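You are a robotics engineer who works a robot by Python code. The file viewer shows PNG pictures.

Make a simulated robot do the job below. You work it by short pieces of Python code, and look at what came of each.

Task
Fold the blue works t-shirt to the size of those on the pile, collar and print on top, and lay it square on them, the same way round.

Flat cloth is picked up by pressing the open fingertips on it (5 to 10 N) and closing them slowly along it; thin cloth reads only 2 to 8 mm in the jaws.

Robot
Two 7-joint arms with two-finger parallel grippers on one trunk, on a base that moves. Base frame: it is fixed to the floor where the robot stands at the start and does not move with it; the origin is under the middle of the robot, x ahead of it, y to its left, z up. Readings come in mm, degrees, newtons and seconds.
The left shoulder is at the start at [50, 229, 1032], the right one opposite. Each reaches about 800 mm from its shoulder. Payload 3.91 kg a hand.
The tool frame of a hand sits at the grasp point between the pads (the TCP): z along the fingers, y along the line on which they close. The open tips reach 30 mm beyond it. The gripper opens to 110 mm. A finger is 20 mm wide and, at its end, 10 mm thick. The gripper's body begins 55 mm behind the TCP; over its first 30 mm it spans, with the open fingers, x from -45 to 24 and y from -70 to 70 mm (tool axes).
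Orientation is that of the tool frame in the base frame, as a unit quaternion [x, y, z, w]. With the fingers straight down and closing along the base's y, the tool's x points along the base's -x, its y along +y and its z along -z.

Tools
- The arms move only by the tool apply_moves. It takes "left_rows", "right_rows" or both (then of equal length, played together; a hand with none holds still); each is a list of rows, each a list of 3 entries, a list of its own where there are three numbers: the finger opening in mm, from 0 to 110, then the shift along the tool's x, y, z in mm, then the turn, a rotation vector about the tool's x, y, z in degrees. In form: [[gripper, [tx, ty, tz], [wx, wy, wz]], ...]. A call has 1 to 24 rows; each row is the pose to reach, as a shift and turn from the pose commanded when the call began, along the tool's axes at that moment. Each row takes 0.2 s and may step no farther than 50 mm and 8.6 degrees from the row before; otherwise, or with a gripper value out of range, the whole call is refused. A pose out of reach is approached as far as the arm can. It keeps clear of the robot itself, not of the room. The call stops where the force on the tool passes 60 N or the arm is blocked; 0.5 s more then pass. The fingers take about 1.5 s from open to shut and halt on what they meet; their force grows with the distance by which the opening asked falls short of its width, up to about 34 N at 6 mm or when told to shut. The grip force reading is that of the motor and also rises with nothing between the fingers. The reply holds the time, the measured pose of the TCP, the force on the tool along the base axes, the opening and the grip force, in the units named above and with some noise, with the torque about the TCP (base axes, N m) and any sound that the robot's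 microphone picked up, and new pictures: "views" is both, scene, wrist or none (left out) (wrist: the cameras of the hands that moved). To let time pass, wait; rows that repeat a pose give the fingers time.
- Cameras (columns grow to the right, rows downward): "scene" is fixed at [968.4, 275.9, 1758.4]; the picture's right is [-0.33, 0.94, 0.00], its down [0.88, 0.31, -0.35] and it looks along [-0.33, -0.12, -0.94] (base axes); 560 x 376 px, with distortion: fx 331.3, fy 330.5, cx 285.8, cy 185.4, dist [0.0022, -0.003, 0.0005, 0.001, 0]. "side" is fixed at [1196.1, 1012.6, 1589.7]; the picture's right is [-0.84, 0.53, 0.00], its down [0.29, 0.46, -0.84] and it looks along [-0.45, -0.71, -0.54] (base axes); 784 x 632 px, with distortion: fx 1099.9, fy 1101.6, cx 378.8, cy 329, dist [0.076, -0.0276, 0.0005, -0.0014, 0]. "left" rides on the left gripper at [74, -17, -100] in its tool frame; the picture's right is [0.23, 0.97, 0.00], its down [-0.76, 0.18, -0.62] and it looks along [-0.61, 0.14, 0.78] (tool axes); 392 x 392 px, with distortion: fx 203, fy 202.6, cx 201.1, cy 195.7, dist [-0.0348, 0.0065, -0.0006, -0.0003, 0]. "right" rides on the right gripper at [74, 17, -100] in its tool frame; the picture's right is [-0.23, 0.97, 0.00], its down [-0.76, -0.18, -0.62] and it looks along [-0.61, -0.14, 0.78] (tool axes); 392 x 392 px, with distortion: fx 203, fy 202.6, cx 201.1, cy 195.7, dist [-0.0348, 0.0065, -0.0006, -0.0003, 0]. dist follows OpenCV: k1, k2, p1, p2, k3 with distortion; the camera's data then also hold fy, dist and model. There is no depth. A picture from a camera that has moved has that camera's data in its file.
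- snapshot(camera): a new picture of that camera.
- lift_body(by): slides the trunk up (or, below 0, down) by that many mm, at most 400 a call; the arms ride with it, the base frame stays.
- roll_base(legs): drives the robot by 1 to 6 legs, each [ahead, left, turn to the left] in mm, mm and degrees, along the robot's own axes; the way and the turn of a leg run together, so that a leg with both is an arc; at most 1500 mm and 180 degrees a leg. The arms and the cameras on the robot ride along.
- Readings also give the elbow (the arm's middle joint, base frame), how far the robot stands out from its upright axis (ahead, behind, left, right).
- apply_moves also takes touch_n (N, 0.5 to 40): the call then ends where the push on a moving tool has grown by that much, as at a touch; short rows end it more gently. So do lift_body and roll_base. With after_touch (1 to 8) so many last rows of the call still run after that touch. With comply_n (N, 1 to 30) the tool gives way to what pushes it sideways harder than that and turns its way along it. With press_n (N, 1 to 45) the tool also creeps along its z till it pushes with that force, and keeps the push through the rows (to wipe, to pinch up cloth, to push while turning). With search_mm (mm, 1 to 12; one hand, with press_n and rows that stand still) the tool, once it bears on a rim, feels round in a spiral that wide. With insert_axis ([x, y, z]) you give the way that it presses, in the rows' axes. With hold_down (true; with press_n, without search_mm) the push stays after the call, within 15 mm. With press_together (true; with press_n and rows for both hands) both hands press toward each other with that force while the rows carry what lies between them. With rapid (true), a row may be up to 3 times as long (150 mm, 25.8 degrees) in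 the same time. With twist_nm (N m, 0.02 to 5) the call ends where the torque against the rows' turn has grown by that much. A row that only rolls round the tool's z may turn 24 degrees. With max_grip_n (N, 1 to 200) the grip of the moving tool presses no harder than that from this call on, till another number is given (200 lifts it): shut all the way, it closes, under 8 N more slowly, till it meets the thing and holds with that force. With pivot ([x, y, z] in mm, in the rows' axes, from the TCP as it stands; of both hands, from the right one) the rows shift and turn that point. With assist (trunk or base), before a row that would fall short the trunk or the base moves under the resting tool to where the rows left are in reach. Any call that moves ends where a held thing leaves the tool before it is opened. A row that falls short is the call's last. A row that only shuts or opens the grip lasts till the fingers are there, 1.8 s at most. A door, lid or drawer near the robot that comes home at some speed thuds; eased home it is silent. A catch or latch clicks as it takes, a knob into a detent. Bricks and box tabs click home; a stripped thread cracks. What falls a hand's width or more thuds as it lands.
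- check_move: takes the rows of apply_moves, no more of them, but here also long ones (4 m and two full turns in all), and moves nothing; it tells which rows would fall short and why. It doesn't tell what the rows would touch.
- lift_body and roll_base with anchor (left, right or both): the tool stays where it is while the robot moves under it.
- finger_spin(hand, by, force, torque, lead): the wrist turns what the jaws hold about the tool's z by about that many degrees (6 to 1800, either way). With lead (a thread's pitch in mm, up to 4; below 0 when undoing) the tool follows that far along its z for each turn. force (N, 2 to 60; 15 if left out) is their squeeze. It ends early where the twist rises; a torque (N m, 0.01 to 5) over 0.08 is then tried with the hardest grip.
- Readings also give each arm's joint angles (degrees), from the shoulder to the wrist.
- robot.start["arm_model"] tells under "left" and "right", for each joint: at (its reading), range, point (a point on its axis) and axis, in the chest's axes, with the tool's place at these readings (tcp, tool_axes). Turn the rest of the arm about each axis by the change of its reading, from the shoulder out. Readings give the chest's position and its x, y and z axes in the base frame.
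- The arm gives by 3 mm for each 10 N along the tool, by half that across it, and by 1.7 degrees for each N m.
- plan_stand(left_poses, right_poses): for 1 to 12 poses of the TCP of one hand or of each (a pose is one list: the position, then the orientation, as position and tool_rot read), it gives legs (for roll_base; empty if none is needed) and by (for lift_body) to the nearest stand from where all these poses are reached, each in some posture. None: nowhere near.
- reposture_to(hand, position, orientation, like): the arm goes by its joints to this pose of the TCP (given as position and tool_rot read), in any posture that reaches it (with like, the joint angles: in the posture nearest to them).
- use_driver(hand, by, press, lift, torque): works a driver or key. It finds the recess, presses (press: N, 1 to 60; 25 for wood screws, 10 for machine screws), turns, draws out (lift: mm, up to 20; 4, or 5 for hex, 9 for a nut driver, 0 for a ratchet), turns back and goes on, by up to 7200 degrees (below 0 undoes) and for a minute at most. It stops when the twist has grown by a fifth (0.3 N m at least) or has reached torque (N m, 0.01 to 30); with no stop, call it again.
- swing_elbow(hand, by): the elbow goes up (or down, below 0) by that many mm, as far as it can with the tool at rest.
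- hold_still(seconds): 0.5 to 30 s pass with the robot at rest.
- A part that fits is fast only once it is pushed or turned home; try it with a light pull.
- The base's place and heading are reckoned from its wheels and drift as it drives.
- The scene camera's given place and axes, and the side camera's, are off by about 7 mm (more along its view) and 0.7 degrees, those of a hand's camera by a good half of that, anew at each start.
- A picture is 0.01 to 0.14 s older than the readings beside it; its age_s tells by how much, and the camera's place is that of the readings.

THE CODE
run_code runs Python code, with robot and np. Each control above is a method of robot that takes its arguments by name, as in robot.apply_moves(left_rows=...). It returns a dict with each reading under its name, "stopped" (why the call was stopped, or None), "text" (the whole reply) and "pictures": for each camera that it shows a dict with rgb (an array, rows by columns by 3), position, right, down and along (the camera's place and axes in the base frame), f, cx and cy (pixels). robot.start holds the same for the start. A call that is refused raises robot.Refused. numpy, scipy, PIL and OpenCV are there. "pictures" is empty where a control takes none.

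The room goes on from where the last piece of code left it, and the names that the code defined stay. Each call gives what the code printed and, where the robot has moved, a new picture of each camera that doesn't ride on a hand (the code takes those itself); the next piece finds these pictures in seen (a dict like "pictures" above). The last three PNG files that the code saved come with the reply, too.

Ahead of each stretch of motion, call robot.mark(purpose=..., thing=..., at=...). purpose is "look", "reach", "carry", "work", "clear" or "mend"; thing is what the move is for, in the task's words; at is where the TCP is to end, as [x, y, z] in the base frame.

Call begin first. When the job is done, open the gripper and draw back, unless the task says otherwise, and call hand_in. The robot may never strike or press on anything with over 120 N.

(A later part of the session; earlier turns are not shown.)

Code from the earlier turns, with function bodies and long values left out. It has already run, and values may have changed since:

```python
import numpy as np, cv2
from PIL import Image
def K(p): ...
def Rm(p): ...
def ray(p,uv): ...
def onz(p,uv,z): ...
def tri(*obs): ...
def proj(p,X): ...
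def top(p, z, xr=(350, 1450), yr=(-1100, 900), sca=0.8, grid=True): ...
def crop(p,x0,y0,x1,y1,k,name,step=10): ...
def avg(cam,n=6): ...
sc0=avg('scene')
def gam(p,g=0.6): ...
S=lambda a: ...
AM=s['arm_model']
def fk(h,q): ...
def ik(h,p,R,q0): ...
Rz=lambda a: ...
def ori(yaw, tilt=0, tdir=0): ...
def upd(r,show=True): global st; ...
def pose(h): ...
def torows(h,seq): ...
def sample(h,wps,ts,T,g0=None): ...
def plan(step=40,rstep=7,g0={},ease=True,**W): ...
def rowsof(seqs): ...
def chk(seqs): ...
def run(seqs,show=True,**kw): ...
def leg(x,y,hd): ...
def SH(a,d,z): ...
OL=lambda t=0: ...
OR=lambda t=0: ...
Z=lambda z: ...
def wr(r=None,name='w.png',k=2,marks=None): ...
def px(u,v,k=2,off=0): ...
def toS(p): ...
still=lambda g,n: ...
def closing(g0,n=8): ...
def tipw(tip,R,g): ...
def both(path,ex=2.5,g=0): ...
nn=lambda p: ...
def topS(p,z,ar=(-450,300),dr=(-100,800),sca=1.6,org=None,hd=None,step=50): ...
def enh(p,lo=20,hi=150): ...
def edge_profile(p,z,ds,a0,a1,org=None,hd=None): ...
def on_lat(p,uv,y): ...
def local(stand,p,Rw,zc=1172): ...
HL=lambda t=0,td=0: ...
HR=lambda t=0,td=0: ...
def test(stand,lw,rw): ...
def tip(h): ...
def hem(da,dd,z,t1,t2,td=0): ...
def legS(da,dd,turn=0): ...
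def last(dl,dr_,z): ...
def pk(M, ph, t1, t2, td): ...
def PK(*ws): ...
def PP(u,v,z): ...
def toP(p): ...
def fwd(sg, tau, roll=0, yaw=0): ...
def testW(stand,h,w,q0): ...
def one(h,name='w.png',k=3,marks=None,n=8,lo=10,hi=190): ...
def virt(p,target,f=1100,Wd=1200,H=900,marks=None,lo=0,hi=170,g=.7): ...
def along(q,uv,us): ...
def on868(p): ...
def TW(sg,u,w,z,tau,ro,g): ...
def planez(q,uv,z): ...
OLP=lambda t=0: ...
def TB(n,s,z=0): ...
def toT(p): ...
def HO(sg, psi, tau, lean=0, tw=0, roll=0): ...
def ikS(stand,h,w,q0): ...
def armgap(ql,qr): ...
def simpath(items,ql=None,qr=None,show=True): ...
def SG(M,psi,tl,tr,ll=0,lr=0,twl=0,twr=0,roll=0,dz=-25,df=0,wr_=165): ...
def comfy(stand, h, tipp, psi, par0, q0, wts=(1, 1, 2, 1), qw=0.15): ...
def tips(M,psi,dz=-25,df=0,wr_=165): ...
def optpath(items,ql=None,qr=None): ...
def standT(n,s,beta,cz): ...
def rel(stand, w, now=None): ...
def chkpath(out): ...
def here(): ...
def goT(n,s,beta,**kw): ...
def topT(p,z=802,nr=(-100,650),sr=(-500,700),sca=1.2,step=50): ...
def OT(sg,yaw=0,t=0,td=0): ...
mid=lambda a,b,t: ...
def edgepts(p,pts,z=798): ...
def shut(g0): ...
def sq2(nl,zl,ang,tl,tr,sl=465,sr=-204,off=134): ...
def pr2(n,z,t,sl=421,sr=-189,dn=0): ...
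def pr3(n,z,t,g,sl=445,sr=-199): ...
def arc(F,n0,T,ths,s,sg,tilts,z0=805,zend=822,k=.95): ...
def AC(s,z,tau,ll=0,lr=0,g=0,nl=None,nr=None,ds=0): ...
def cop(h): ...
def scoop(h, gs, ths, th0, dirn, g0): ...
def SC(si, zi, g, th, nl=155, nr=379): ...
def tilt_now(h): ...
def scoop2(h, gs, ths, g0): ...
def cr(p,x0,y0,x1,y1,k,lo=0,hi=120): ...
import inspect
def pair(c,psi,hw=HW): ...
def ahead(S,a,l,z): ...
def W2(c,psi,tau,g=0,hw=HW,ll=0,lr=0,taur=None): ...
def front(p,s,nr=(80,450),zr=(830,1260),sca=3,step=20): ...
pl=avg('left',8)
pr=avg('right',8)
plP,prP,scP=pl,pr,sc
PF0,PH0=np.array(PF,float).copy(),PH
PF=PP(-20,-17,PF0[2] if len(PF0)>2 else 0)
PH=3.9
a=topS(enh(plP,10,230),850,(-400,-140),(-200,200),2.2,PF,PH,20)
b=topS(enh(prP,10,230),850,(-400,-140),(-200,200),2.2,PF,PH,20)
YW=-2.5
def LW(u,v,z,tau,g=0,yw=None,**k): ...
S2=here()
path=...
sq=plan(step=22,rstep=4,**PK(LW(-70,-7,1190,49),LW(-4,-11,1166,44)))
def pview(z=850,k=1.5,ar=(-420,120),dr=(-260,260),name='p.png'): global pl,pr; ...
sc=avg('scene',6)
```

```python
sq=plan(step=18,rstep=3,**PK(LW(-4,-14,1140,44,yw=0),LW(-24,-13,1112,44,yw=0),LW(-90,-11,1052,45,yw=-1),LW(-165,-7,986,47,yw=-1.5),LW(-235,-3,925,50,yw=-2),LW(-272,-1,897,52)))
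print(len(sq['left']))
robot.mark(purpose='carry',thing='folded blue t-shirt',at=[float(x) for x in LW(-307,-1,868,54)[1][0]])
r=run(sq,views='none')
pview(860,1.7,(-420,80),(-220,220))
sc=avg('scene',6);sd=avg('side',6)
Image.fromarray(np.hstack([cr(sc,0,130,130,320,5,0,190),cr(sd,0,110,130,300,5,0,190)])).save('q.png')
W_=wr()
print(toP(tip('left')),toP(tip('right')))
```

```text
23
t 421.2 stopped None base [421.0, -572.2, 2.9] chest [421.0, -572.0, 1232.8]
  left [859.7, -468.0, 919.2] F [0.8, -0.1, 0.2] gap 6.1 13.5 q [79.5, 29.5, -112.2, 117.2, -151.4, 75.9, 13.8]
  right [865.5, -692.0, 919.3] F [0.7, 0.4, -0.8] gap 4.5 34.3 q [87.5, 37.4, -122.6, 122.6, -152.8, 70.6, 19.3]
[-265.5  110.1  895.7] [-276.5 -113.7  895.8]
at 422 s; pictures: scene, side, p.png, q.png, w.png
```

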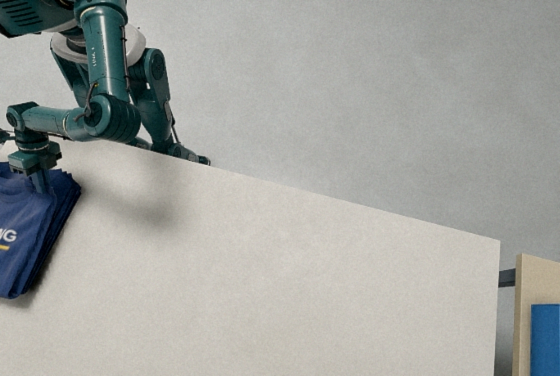

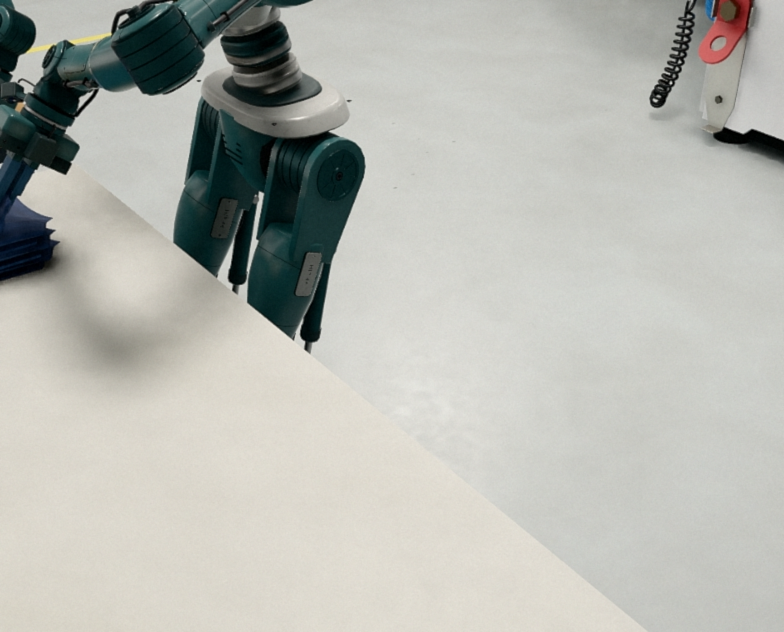

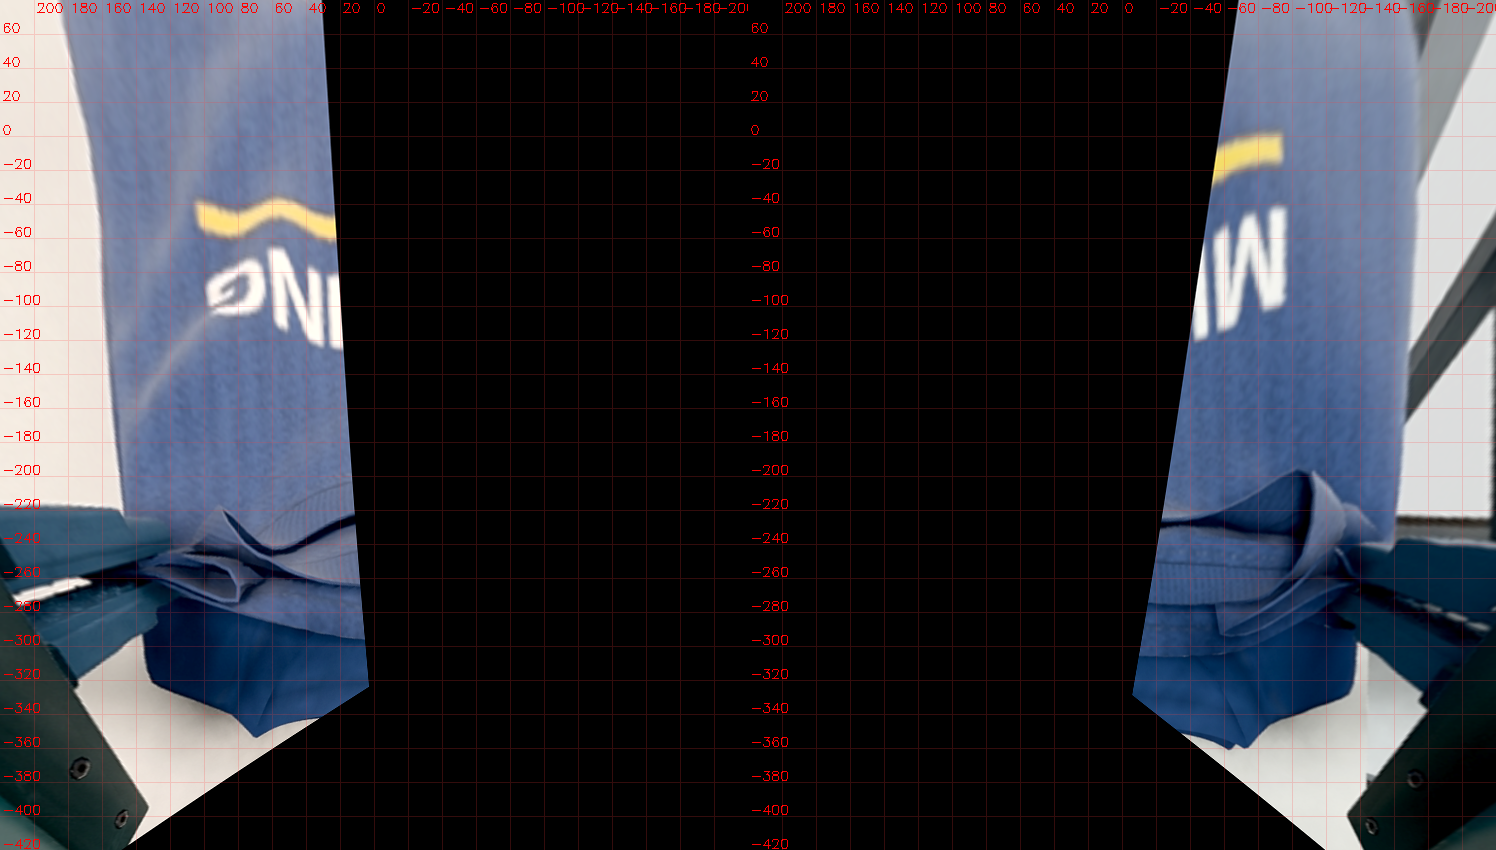

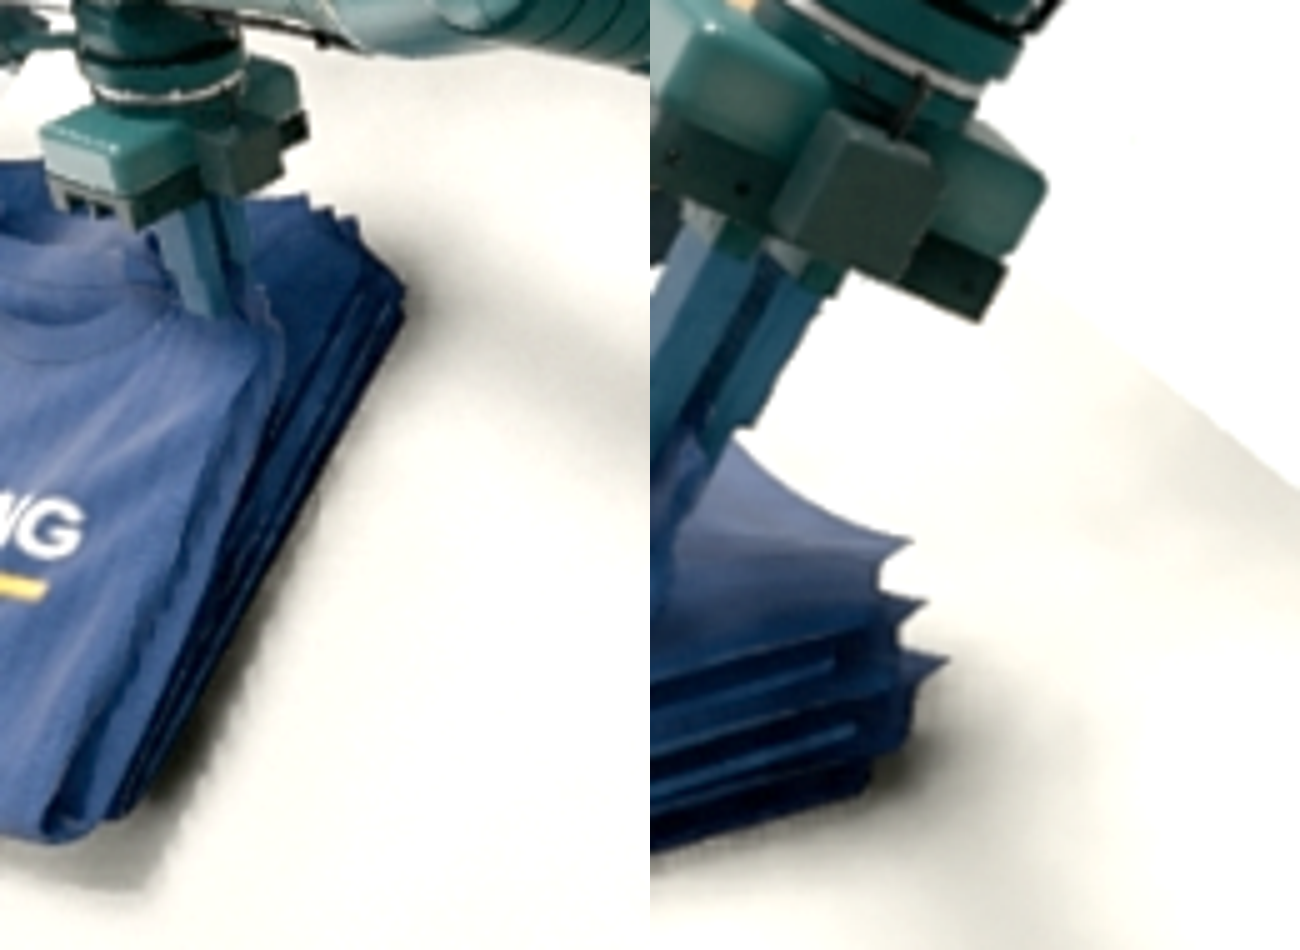

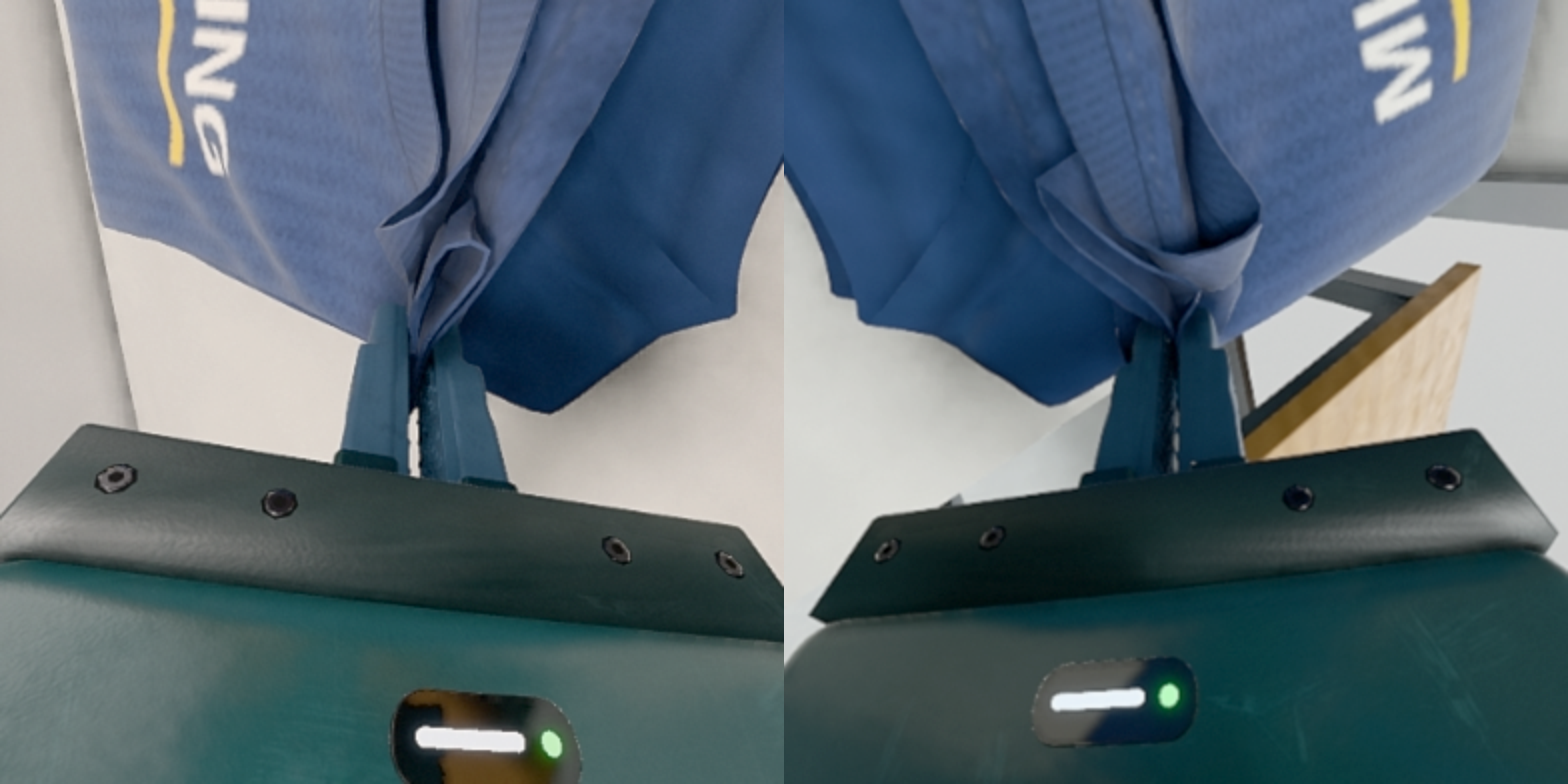

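```python
scL=sc
a=topS(enh(sc,0,170),850,(-400,80),(-100,200),2.4,PF0,PH0,20);b=topS(enh(sc,0,170),885,(-400,80),(-100,200),2.4,PF0,PH0,20)
Image.fromarray(np.hstack([a,b])).save('q.png')
def toP0(p): d=np.array(p)-PF0;return np.array([d@(Rz(PH0)@[1,0,0]),d@(Rz(PH0)@[0,1,0]),p[2]])
for nm,p_,uv in(('barG L',pl,(88,82)),('farG L',pl,(50.5,112)),('barM R',pr,(338,39)),('farM R',pr,(358,80))):
    print(nm,[toP(onz(p_,uv,z)).round() for z in(865,875,885,895,905)])
print('barG scene',[toP0(onz(sc,(9,248),z)).round() for z in(865,875,885,895,905)])
print('pile barG scene',toP0(onz(sc0,(21.5,238),852)).round())
print('pile neck L',[toP(onz(pl,(368,158),z)).round() for z in(845,850,855)],'R',[toP(onz(pr,(37,160),z)).round() for z in(845,850,855)])
print('pile sh L',[toP(onz(pl,(276,206),z)).round() for z in(845,850,855)],'R',[toP(onz(pr,(131,203),z)).round() for z in(845,850,855)])
```

```text
barG L [array([-57., 102., 865.]), array([-76.,  98., 875.]), array([-96.,  93., 885.]), array([-115.,   89.,  895.]), array([-134.,   85.,  905.])]
farG L [array([ 87., 182., 865.]), array([ 58., 172., 875.]), array([ 28., 163., 885.]), array([ -1., 153., 895.]), array([-31., 143., 905.])]
barM R [array([-17., -93., 865.]), array([-40., -89., 875.]), array([-62., -85., 885.]), array([-85., -81., 895.]), array([-107.,  -78.,  905.])]
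farM R [array([  70., -169.,  865.]), array([  41., -159.,  875.]), array([  13., -150.,  885.]), array([ -16., -141.,  895.]), array([ -44., -132.,  905.])]
barG scene [array([-95.,  67., 865.]), array([-96.,  76., 875.]), array([-96.,  84., 885.]), array([-97.,  93., 895.]), array([-97., 101., 905.])]
pile barG scene [-128.   75.  852.]
pile neck L [array([-356.,   76.,  845.]), array([-355.,   75.,  850.]), array([-355.,   73.,  855.])] R [array([-363.,  -73.,  845.]), array([-363.,  -72.,  850.]), array([-362.,  -71.,  855.])]
pile sh L [array([-320.,  141.,  845.]), array([-320.,  138.,  850.]), array([-321.,  135.,  855.])] R [array([-329., -140.,  845.]), array([-330., -137.,  850.]), array([-330., -134.,  855.])]
at 422 s; pictures: q.png
```

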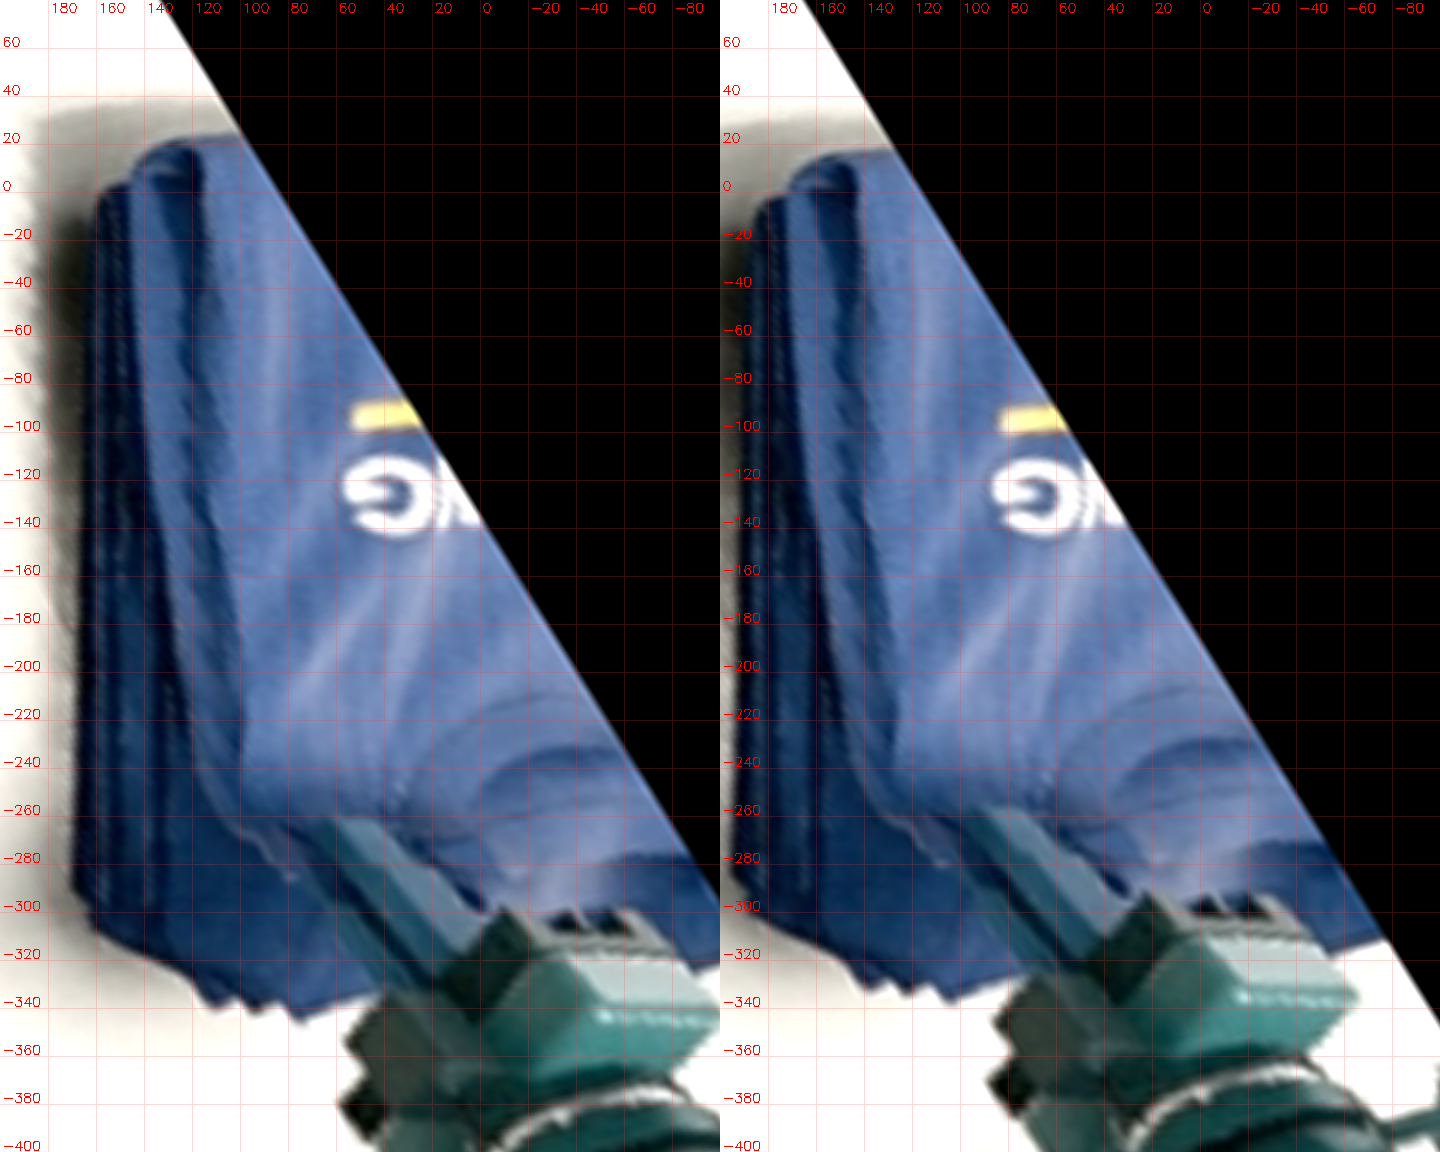

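```python
sq=plan(step=9,rstep=2,**PK(LW(-288,-2,882,53,yw=-3.2),LW(-298.5,-2,870,53,yw=-3.7)))
print(len(sq['left']))
robot.mark(purpose='carry',thing='folded blue t-shirt',at=[float(x) for x in sq['right'][-1][0]])
r=run(sq,views='none')
sc=avg('scene',6);sd=avg('side',6)
a=topS(enh(sc,0,170),850,(-400,80),(-100,200),2.4,PF0,PH0,20);b=topS(enh(sc,0,170),885,(-400,80),(-100,200),2.4,PF0,PH0,20)
Image.fromarray(np.hstack([a,b])).save('p.png')
Image.fromarray(np.hstack([cr(sc,0,130,130,320,5,0,190),cr(sd,0,110,130,300,5,0,190)])).save('q.png')
W_=wr();pl,pr=W_['left'],W_['right']
print(toP(tip('left')),toP(tip('right')))
```

```text
6
t 423.2 stopped None base [421.0, -572.2, 2.9] chest [421.1, -571.8, 1231.8]
  left [835.9, -469.7, 894.6] F [1.6, -0.2, 2.2] gap 6.7 14.6 q [76.4, 29.2, -114.4, 118.5, -155.0, 76.4, 15.1]
  right [838.3, -693.1, 897.0] F [3.8, 0.9, 6.0] gap 5.8 34.0 q [84.1, 36.2, -124.8, 124.5, -157.2, 74.3, 24.7]
[-289.9  109.9  870.7] [-303.9 -113.1  873.4]
at 423 s; pictures: scene, side, p.png, q.png, w.png
```

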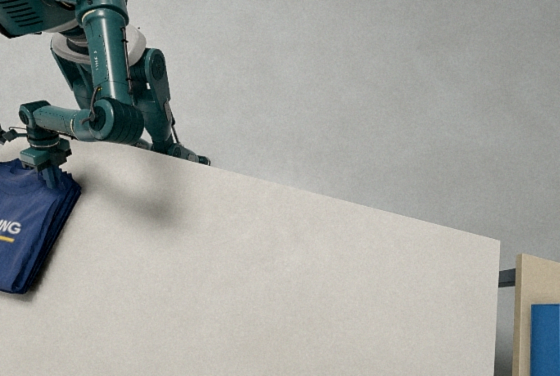

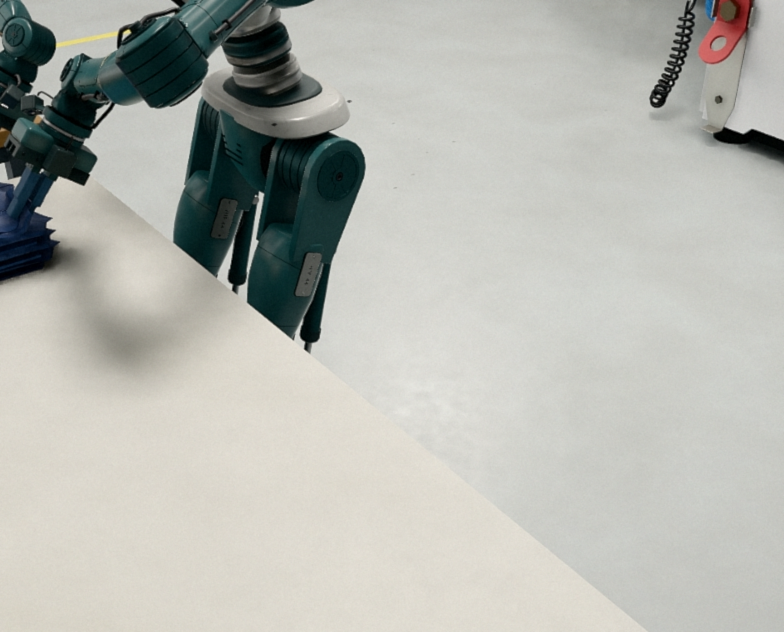

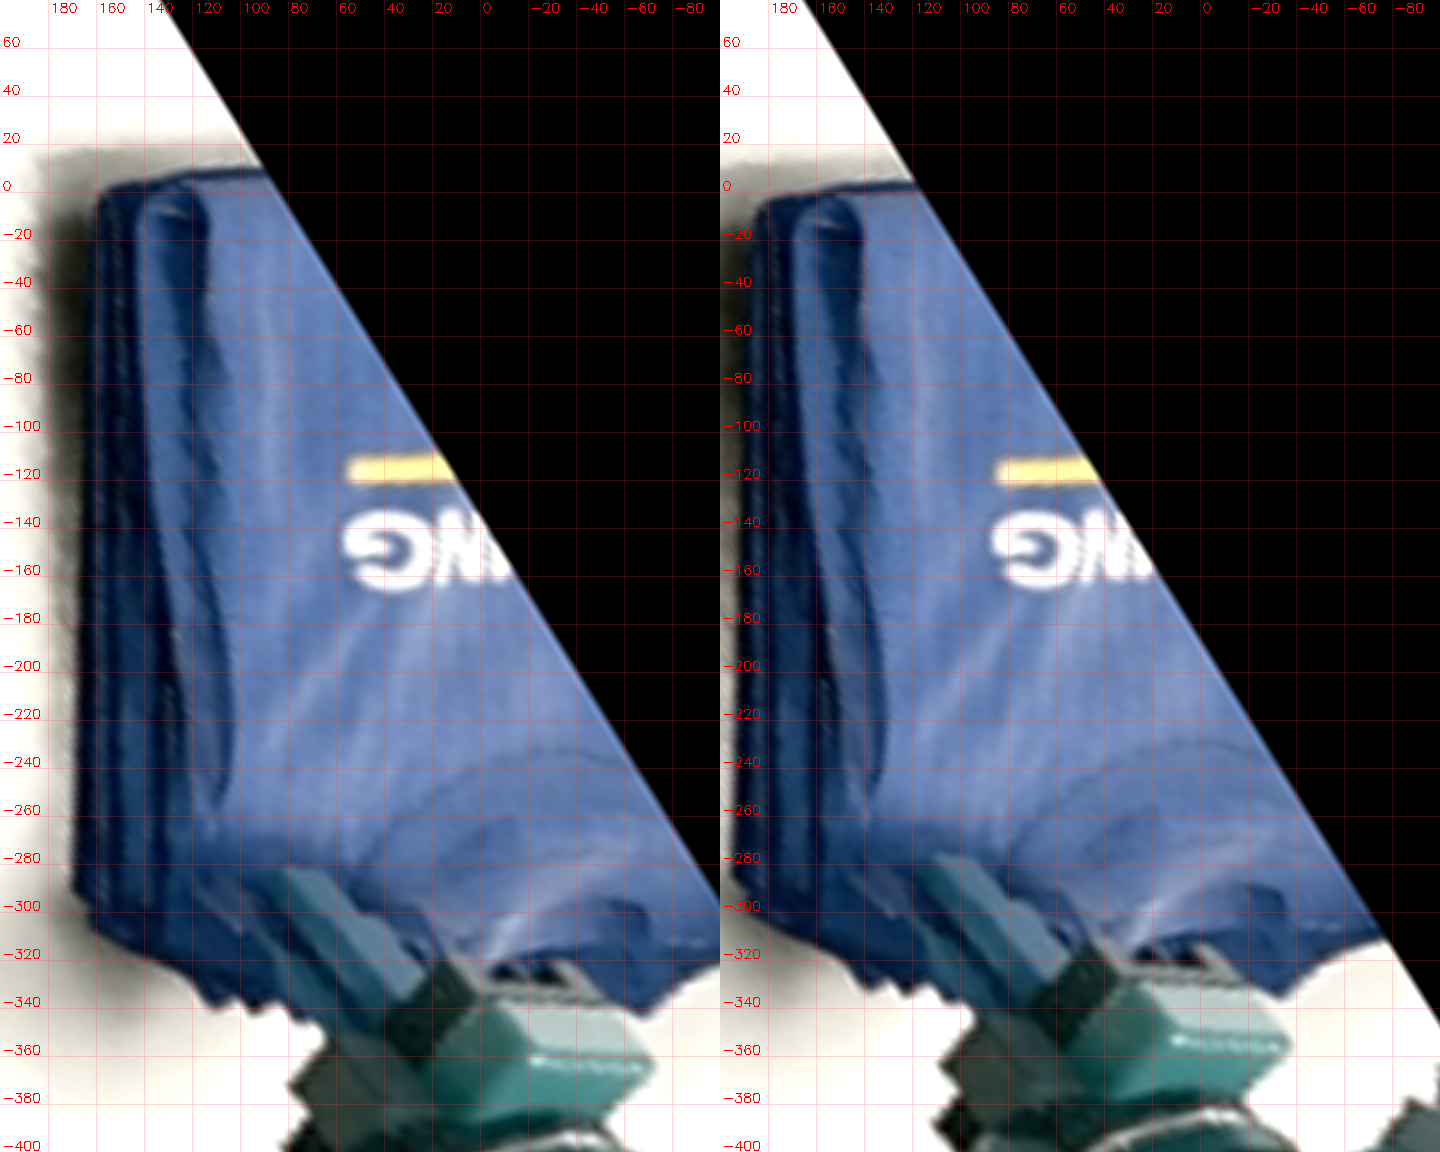

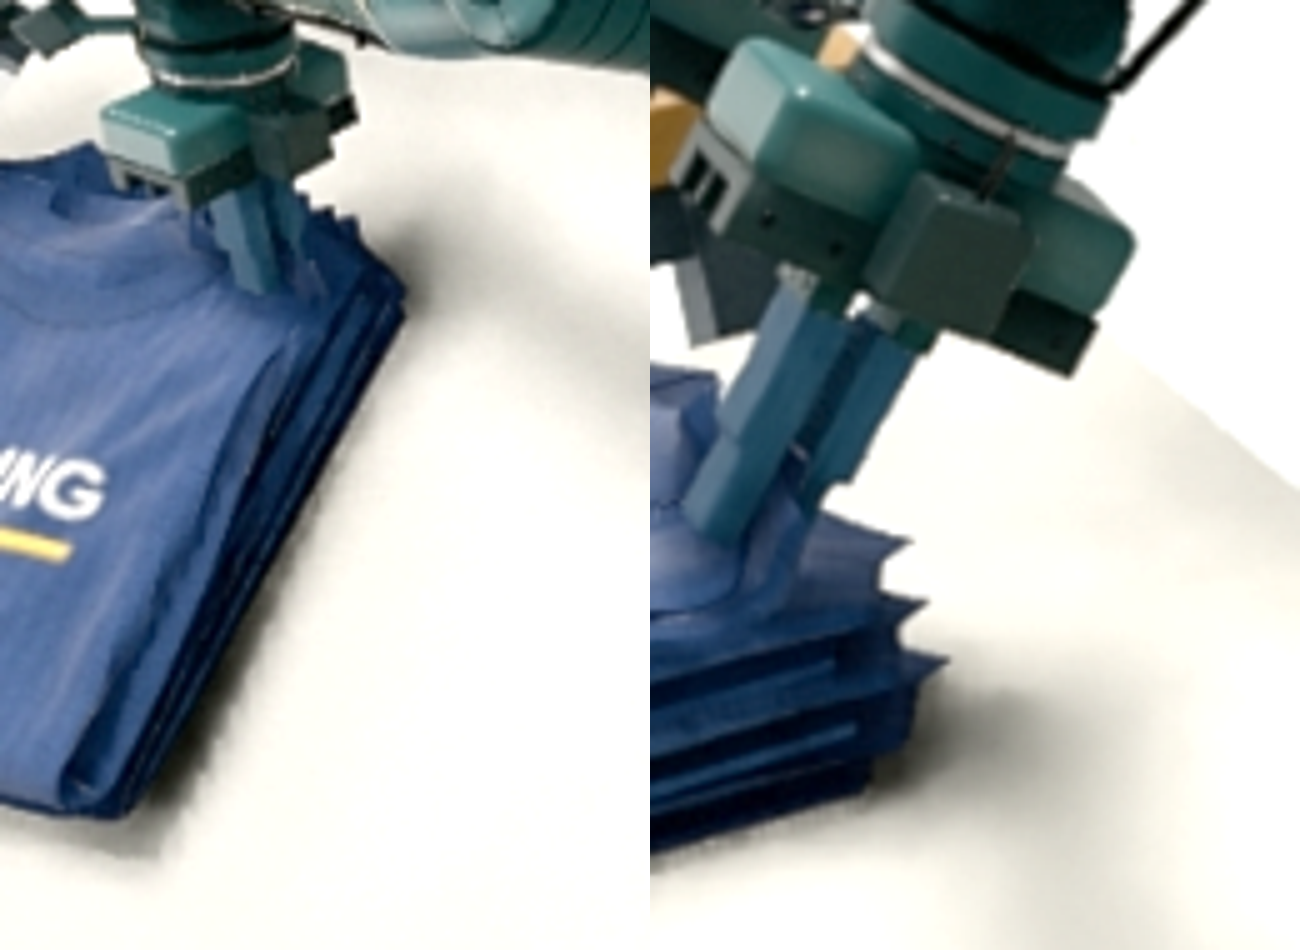

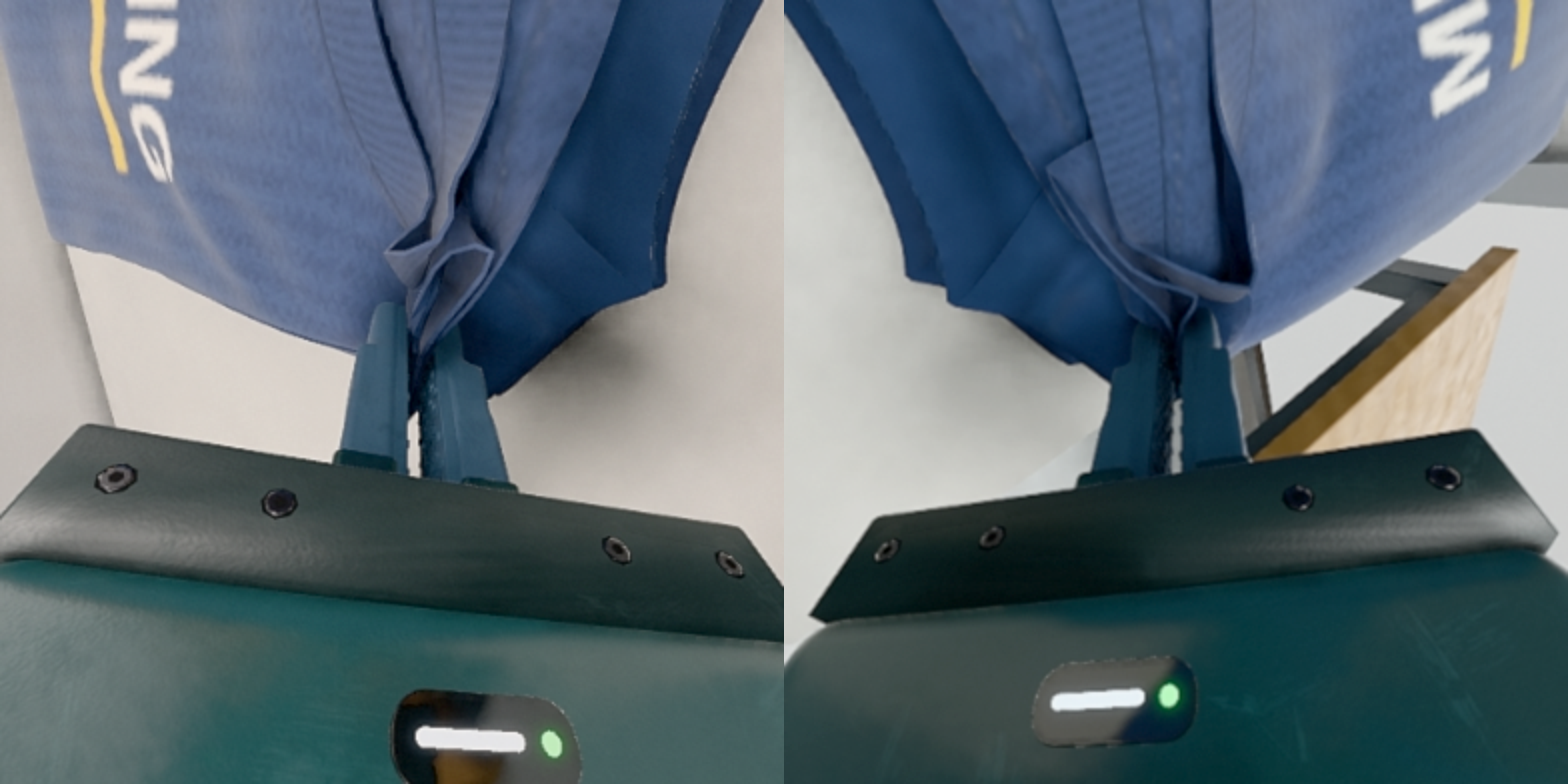

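```python
yw=-3.7
rel1=PK(LW(-299,-2,877,53,26,yw=yw),LW(-301,-2,879,53,28,yw=yw),LW(-308,-2,879,53.5,28,yw=yw),LW(-320,-2,879,54,28,yw=yw),LW(-334,-2,878,55,28,yw=yw),LW(-348,-2,879,56,30,yw=yw),LW(-360,-2,885,57.5,32,yw=yw),
        LW(-368,-2,900,59,36,yw=yw,hw=114),LW(-372,-2,925,61,42,yw=yw,hw=118),LW(-370,-2,955,63,48,yw=yw,hw=122),LW(-364,-2,985,65,54,yw=yw,hw=126),LW(-358,-2,1010,67,58,yw=yw,hw=129),LW(-355,-2,1022,68,60,yw=yw,hw=130))
chk(rel1)
simpath([(here(),a,b) for a,b in list(zip(rel1['left'],rel1['right']))[5::2]])
print(AM['right']['range'])
```

```text
13 rows: every row is in reach
[ 421 -572    3 1232] L [  81   27 -120  127 -151   80   24] 0.0 R [  82   38 -124  133 -156   80   26] 0.0 gap 224
[ 421 -572    3 1232] L [  85   27 -119  131 -145   82   24] 0.0 R [  83   41 -121  138 -150   82   23] 0.0 gap 228
[ 421 -572    3 1232] L [  92   32 -111  136 -130   82   18] 0.0 R [  88   47 -110  142 -134   84   14] 2.6 gap 243
[ 421 -572    3 1232] L [ 100   36 -104  134 -113   81    9] 0.0 R [  97   50 -102  141 -115   84    6] 0.0 gap 258
[[-66.0, 170.0], [-23.0, 147.0], [-147.0, 147.0], [2.0, 144.0], [-164.0, 164.0], [-115.0, 115.0], [-172.0, 172.0]]
at 423 s; pictures: scene, side
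```

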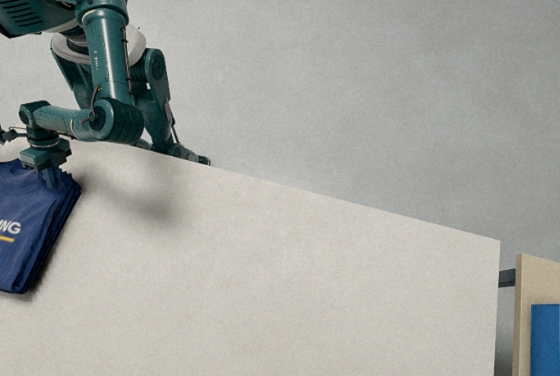

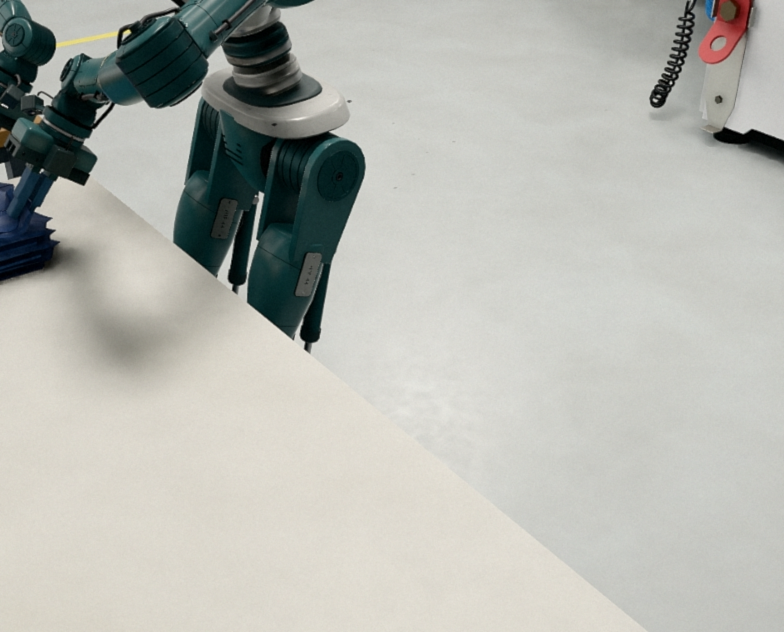

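```python
pts=[(-299,877,53,26,112),(-301,879,53,28,112),(-308,879,53.5,28,112),(-320,879,54,28,112),(-334,878,55.5,28,112),(-347,879,57,30,112),(-357,885,59,32,112),(-363,900,61,36,114),(-364,925,63.5,42,118),(-360,955,66,48,122),(-352,985,68,54,126),(-344,1010,70,58,129),(-340,1022,71,60,130)]
ws=[]
for u,z,tau,g,hw in pts:
    a,b=LW(u,-2,z,tau,g,yw=yw,hw=hw);ws.append(((a[0]+Z(2),a[1],a[2]),(b[0]+Z(5),b[1],b[2])))
sq=PK(*ws)
robot.mark(purpose='clear',thing='folded blue t-shirt',at=[float(x) for x in sq['right'][-1][0]])
r=run(sq,views='none')
sc=avg('scene',6);sd=avg('side',6)
Image.fromarray(np.hstack([cr(sc,0,130,130,320,5,0,190),cr(sd,0,110,130,300,5,0,190)])).save('q.png')
W_=wr()
pview(880,1.7,(-420,80),(-220,220))
print(toP(tip('left')),toP(tip('right')))
```

```text
t 426.9 stopped None base [421.0, -572.2, 2.9] chest [421.3, -572.0, 1232.0]
  left [803.0, -454.2, 1051.5] F [0.2, 0.0, 0.3] gap 58.1 0.0 q [95.6, 37.2, -95.9, 127.9, -107.1, 84.6, -0.8]
  right [804.0, -715.1, 1052.4] F [-0.1, 0.2, -1.1] gap 60.8 0.2 q [108.6, 48.4, -109.6, 133.9, -103.0, 77.1, -0.1]
[-329.9  128.3 1023.1] [-349.1 -131.9 1023.8]
at 427 s; pictures: scene, side, q.png, w.png, p.png
```

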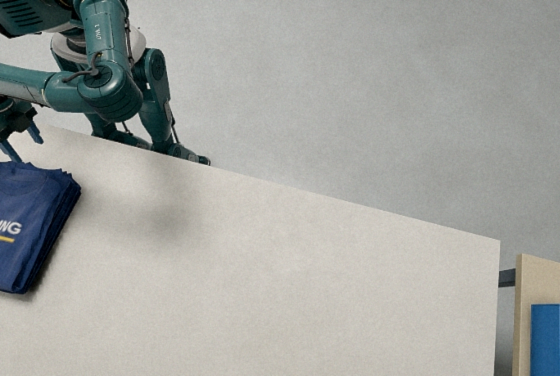

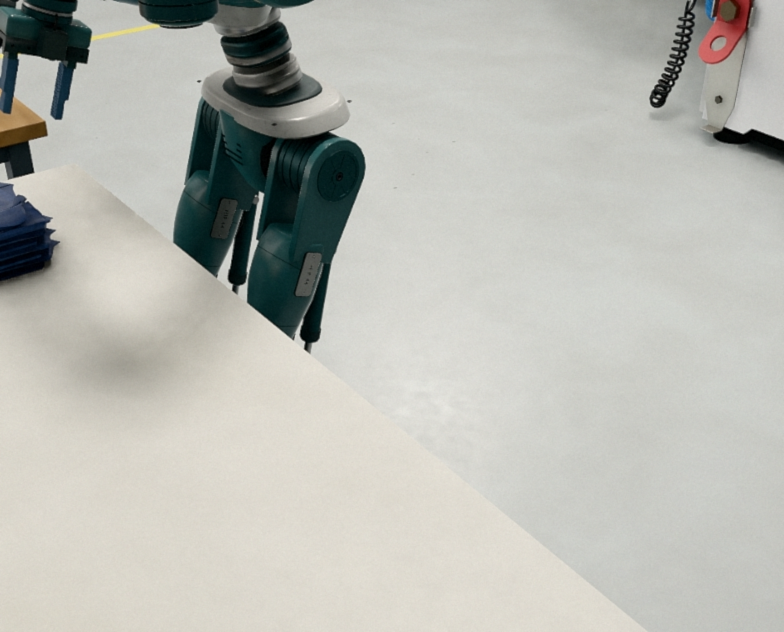

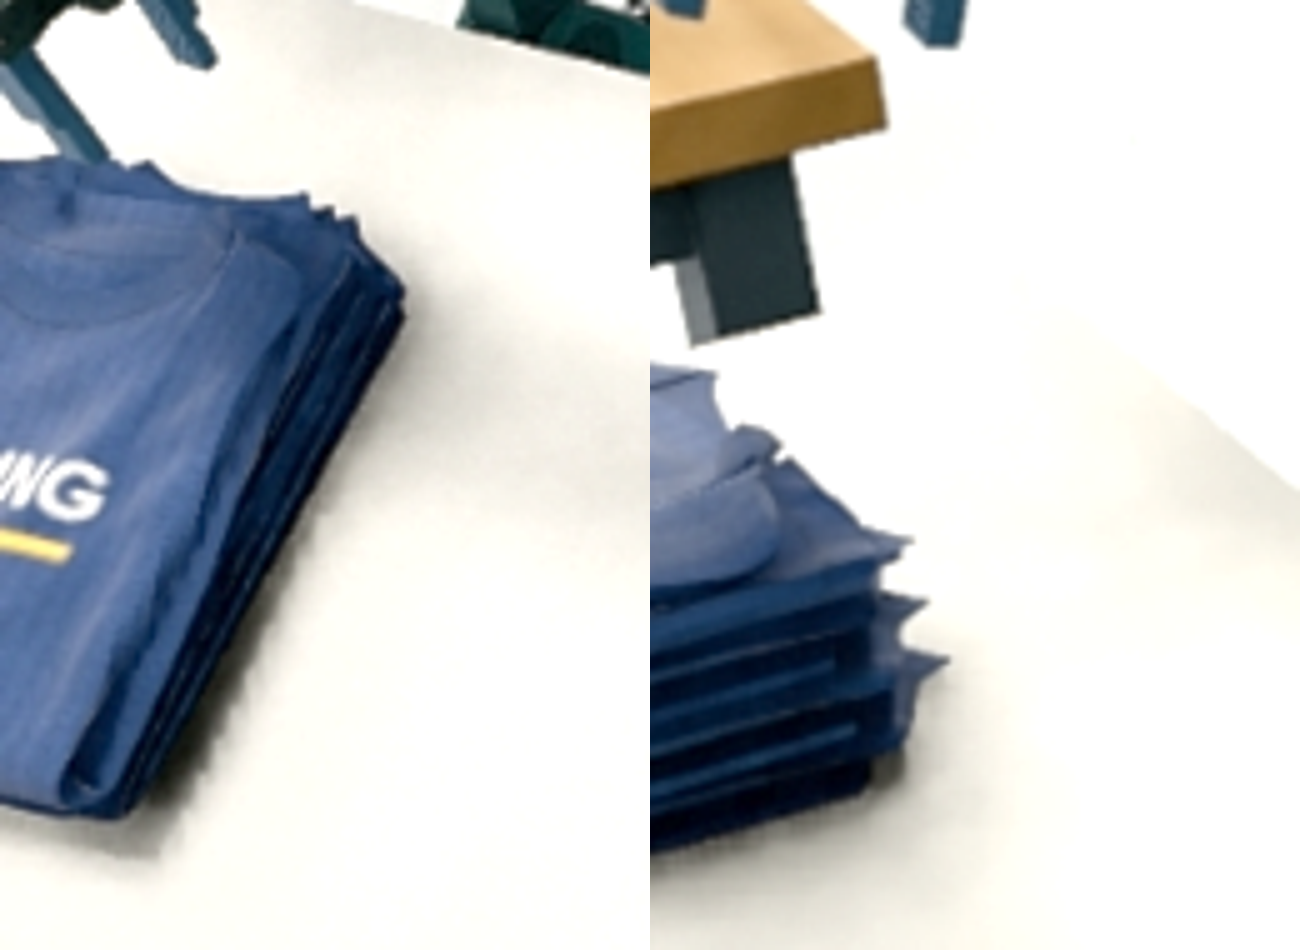

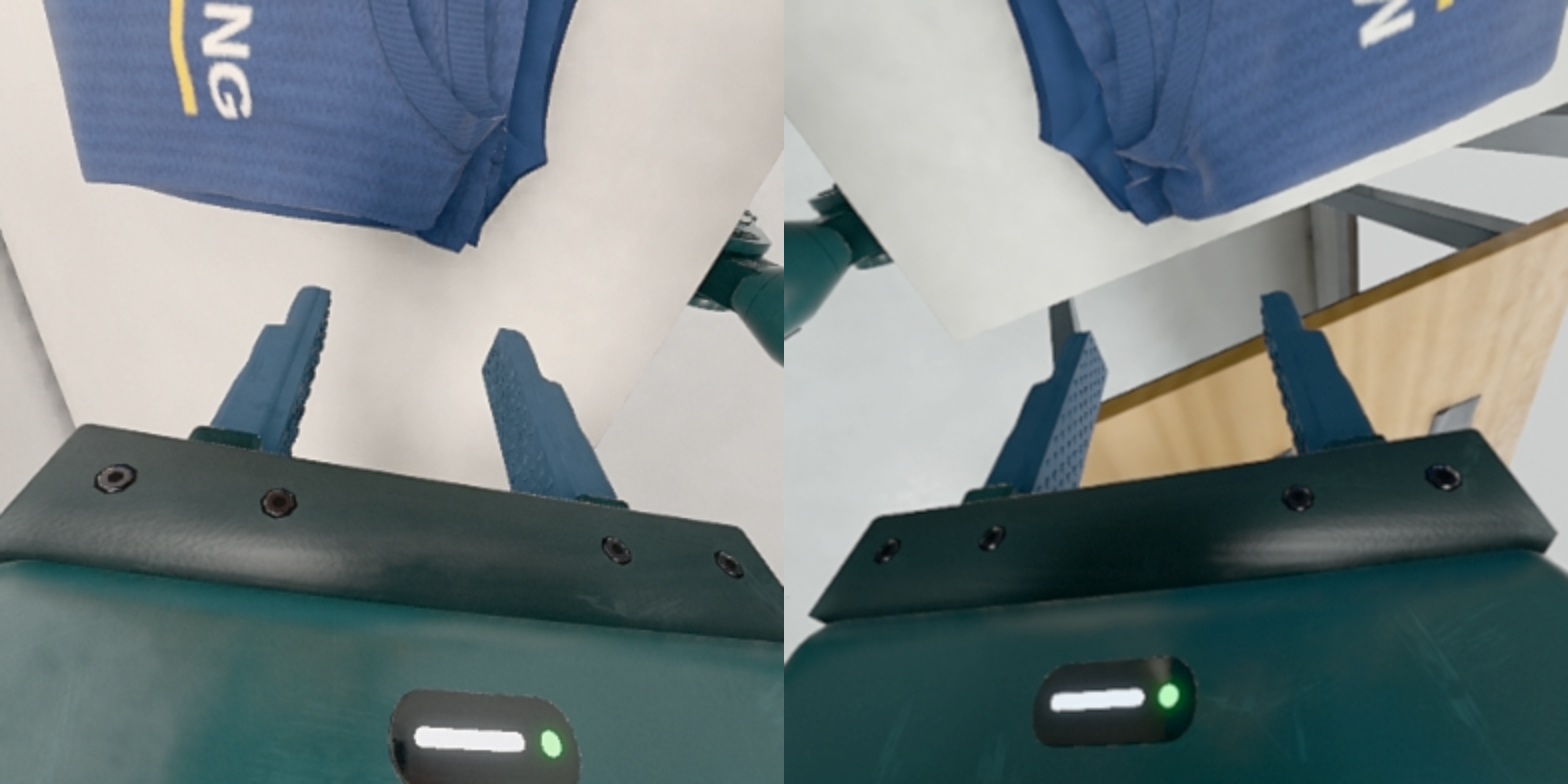

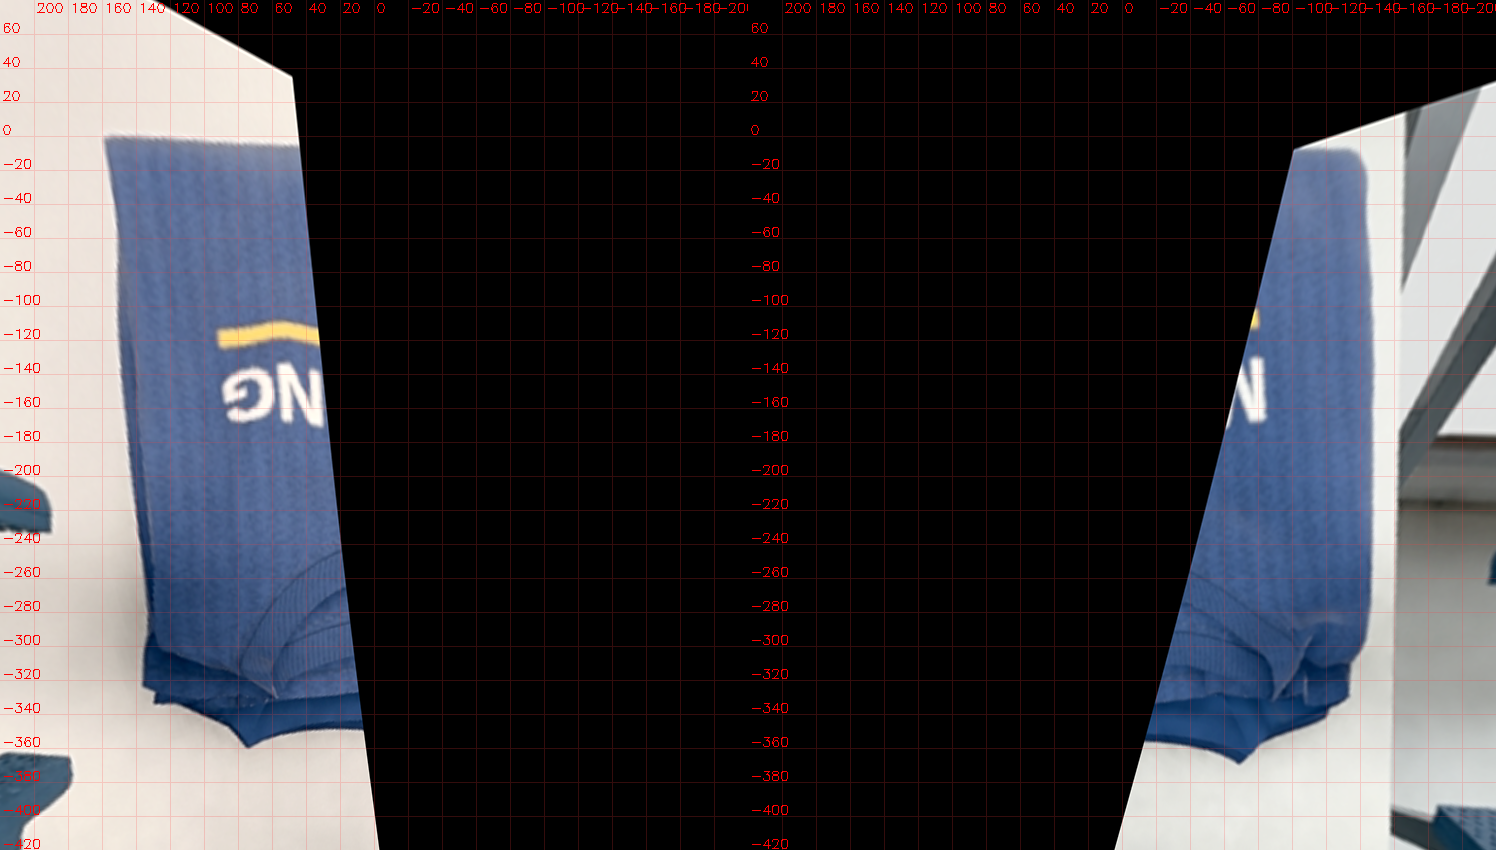

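```python
pl=avg('left',12);pr=avg('right',12);sc=avg('scene',12);sd=avg('side',12);plF,prF,scF,sdF=pl,pr,sc,sd
crop(enh(pl,20,190),10,0,300,140,6,'a.png',20);crop(enh(pr,20,190),100,0,392,140,6,'b.png',20)
crop(enh(sc,0,150),0,150,100,305,9,'c.png',10)
```

```text
at 427 s; pictures: a.png, b.png, c.png
```

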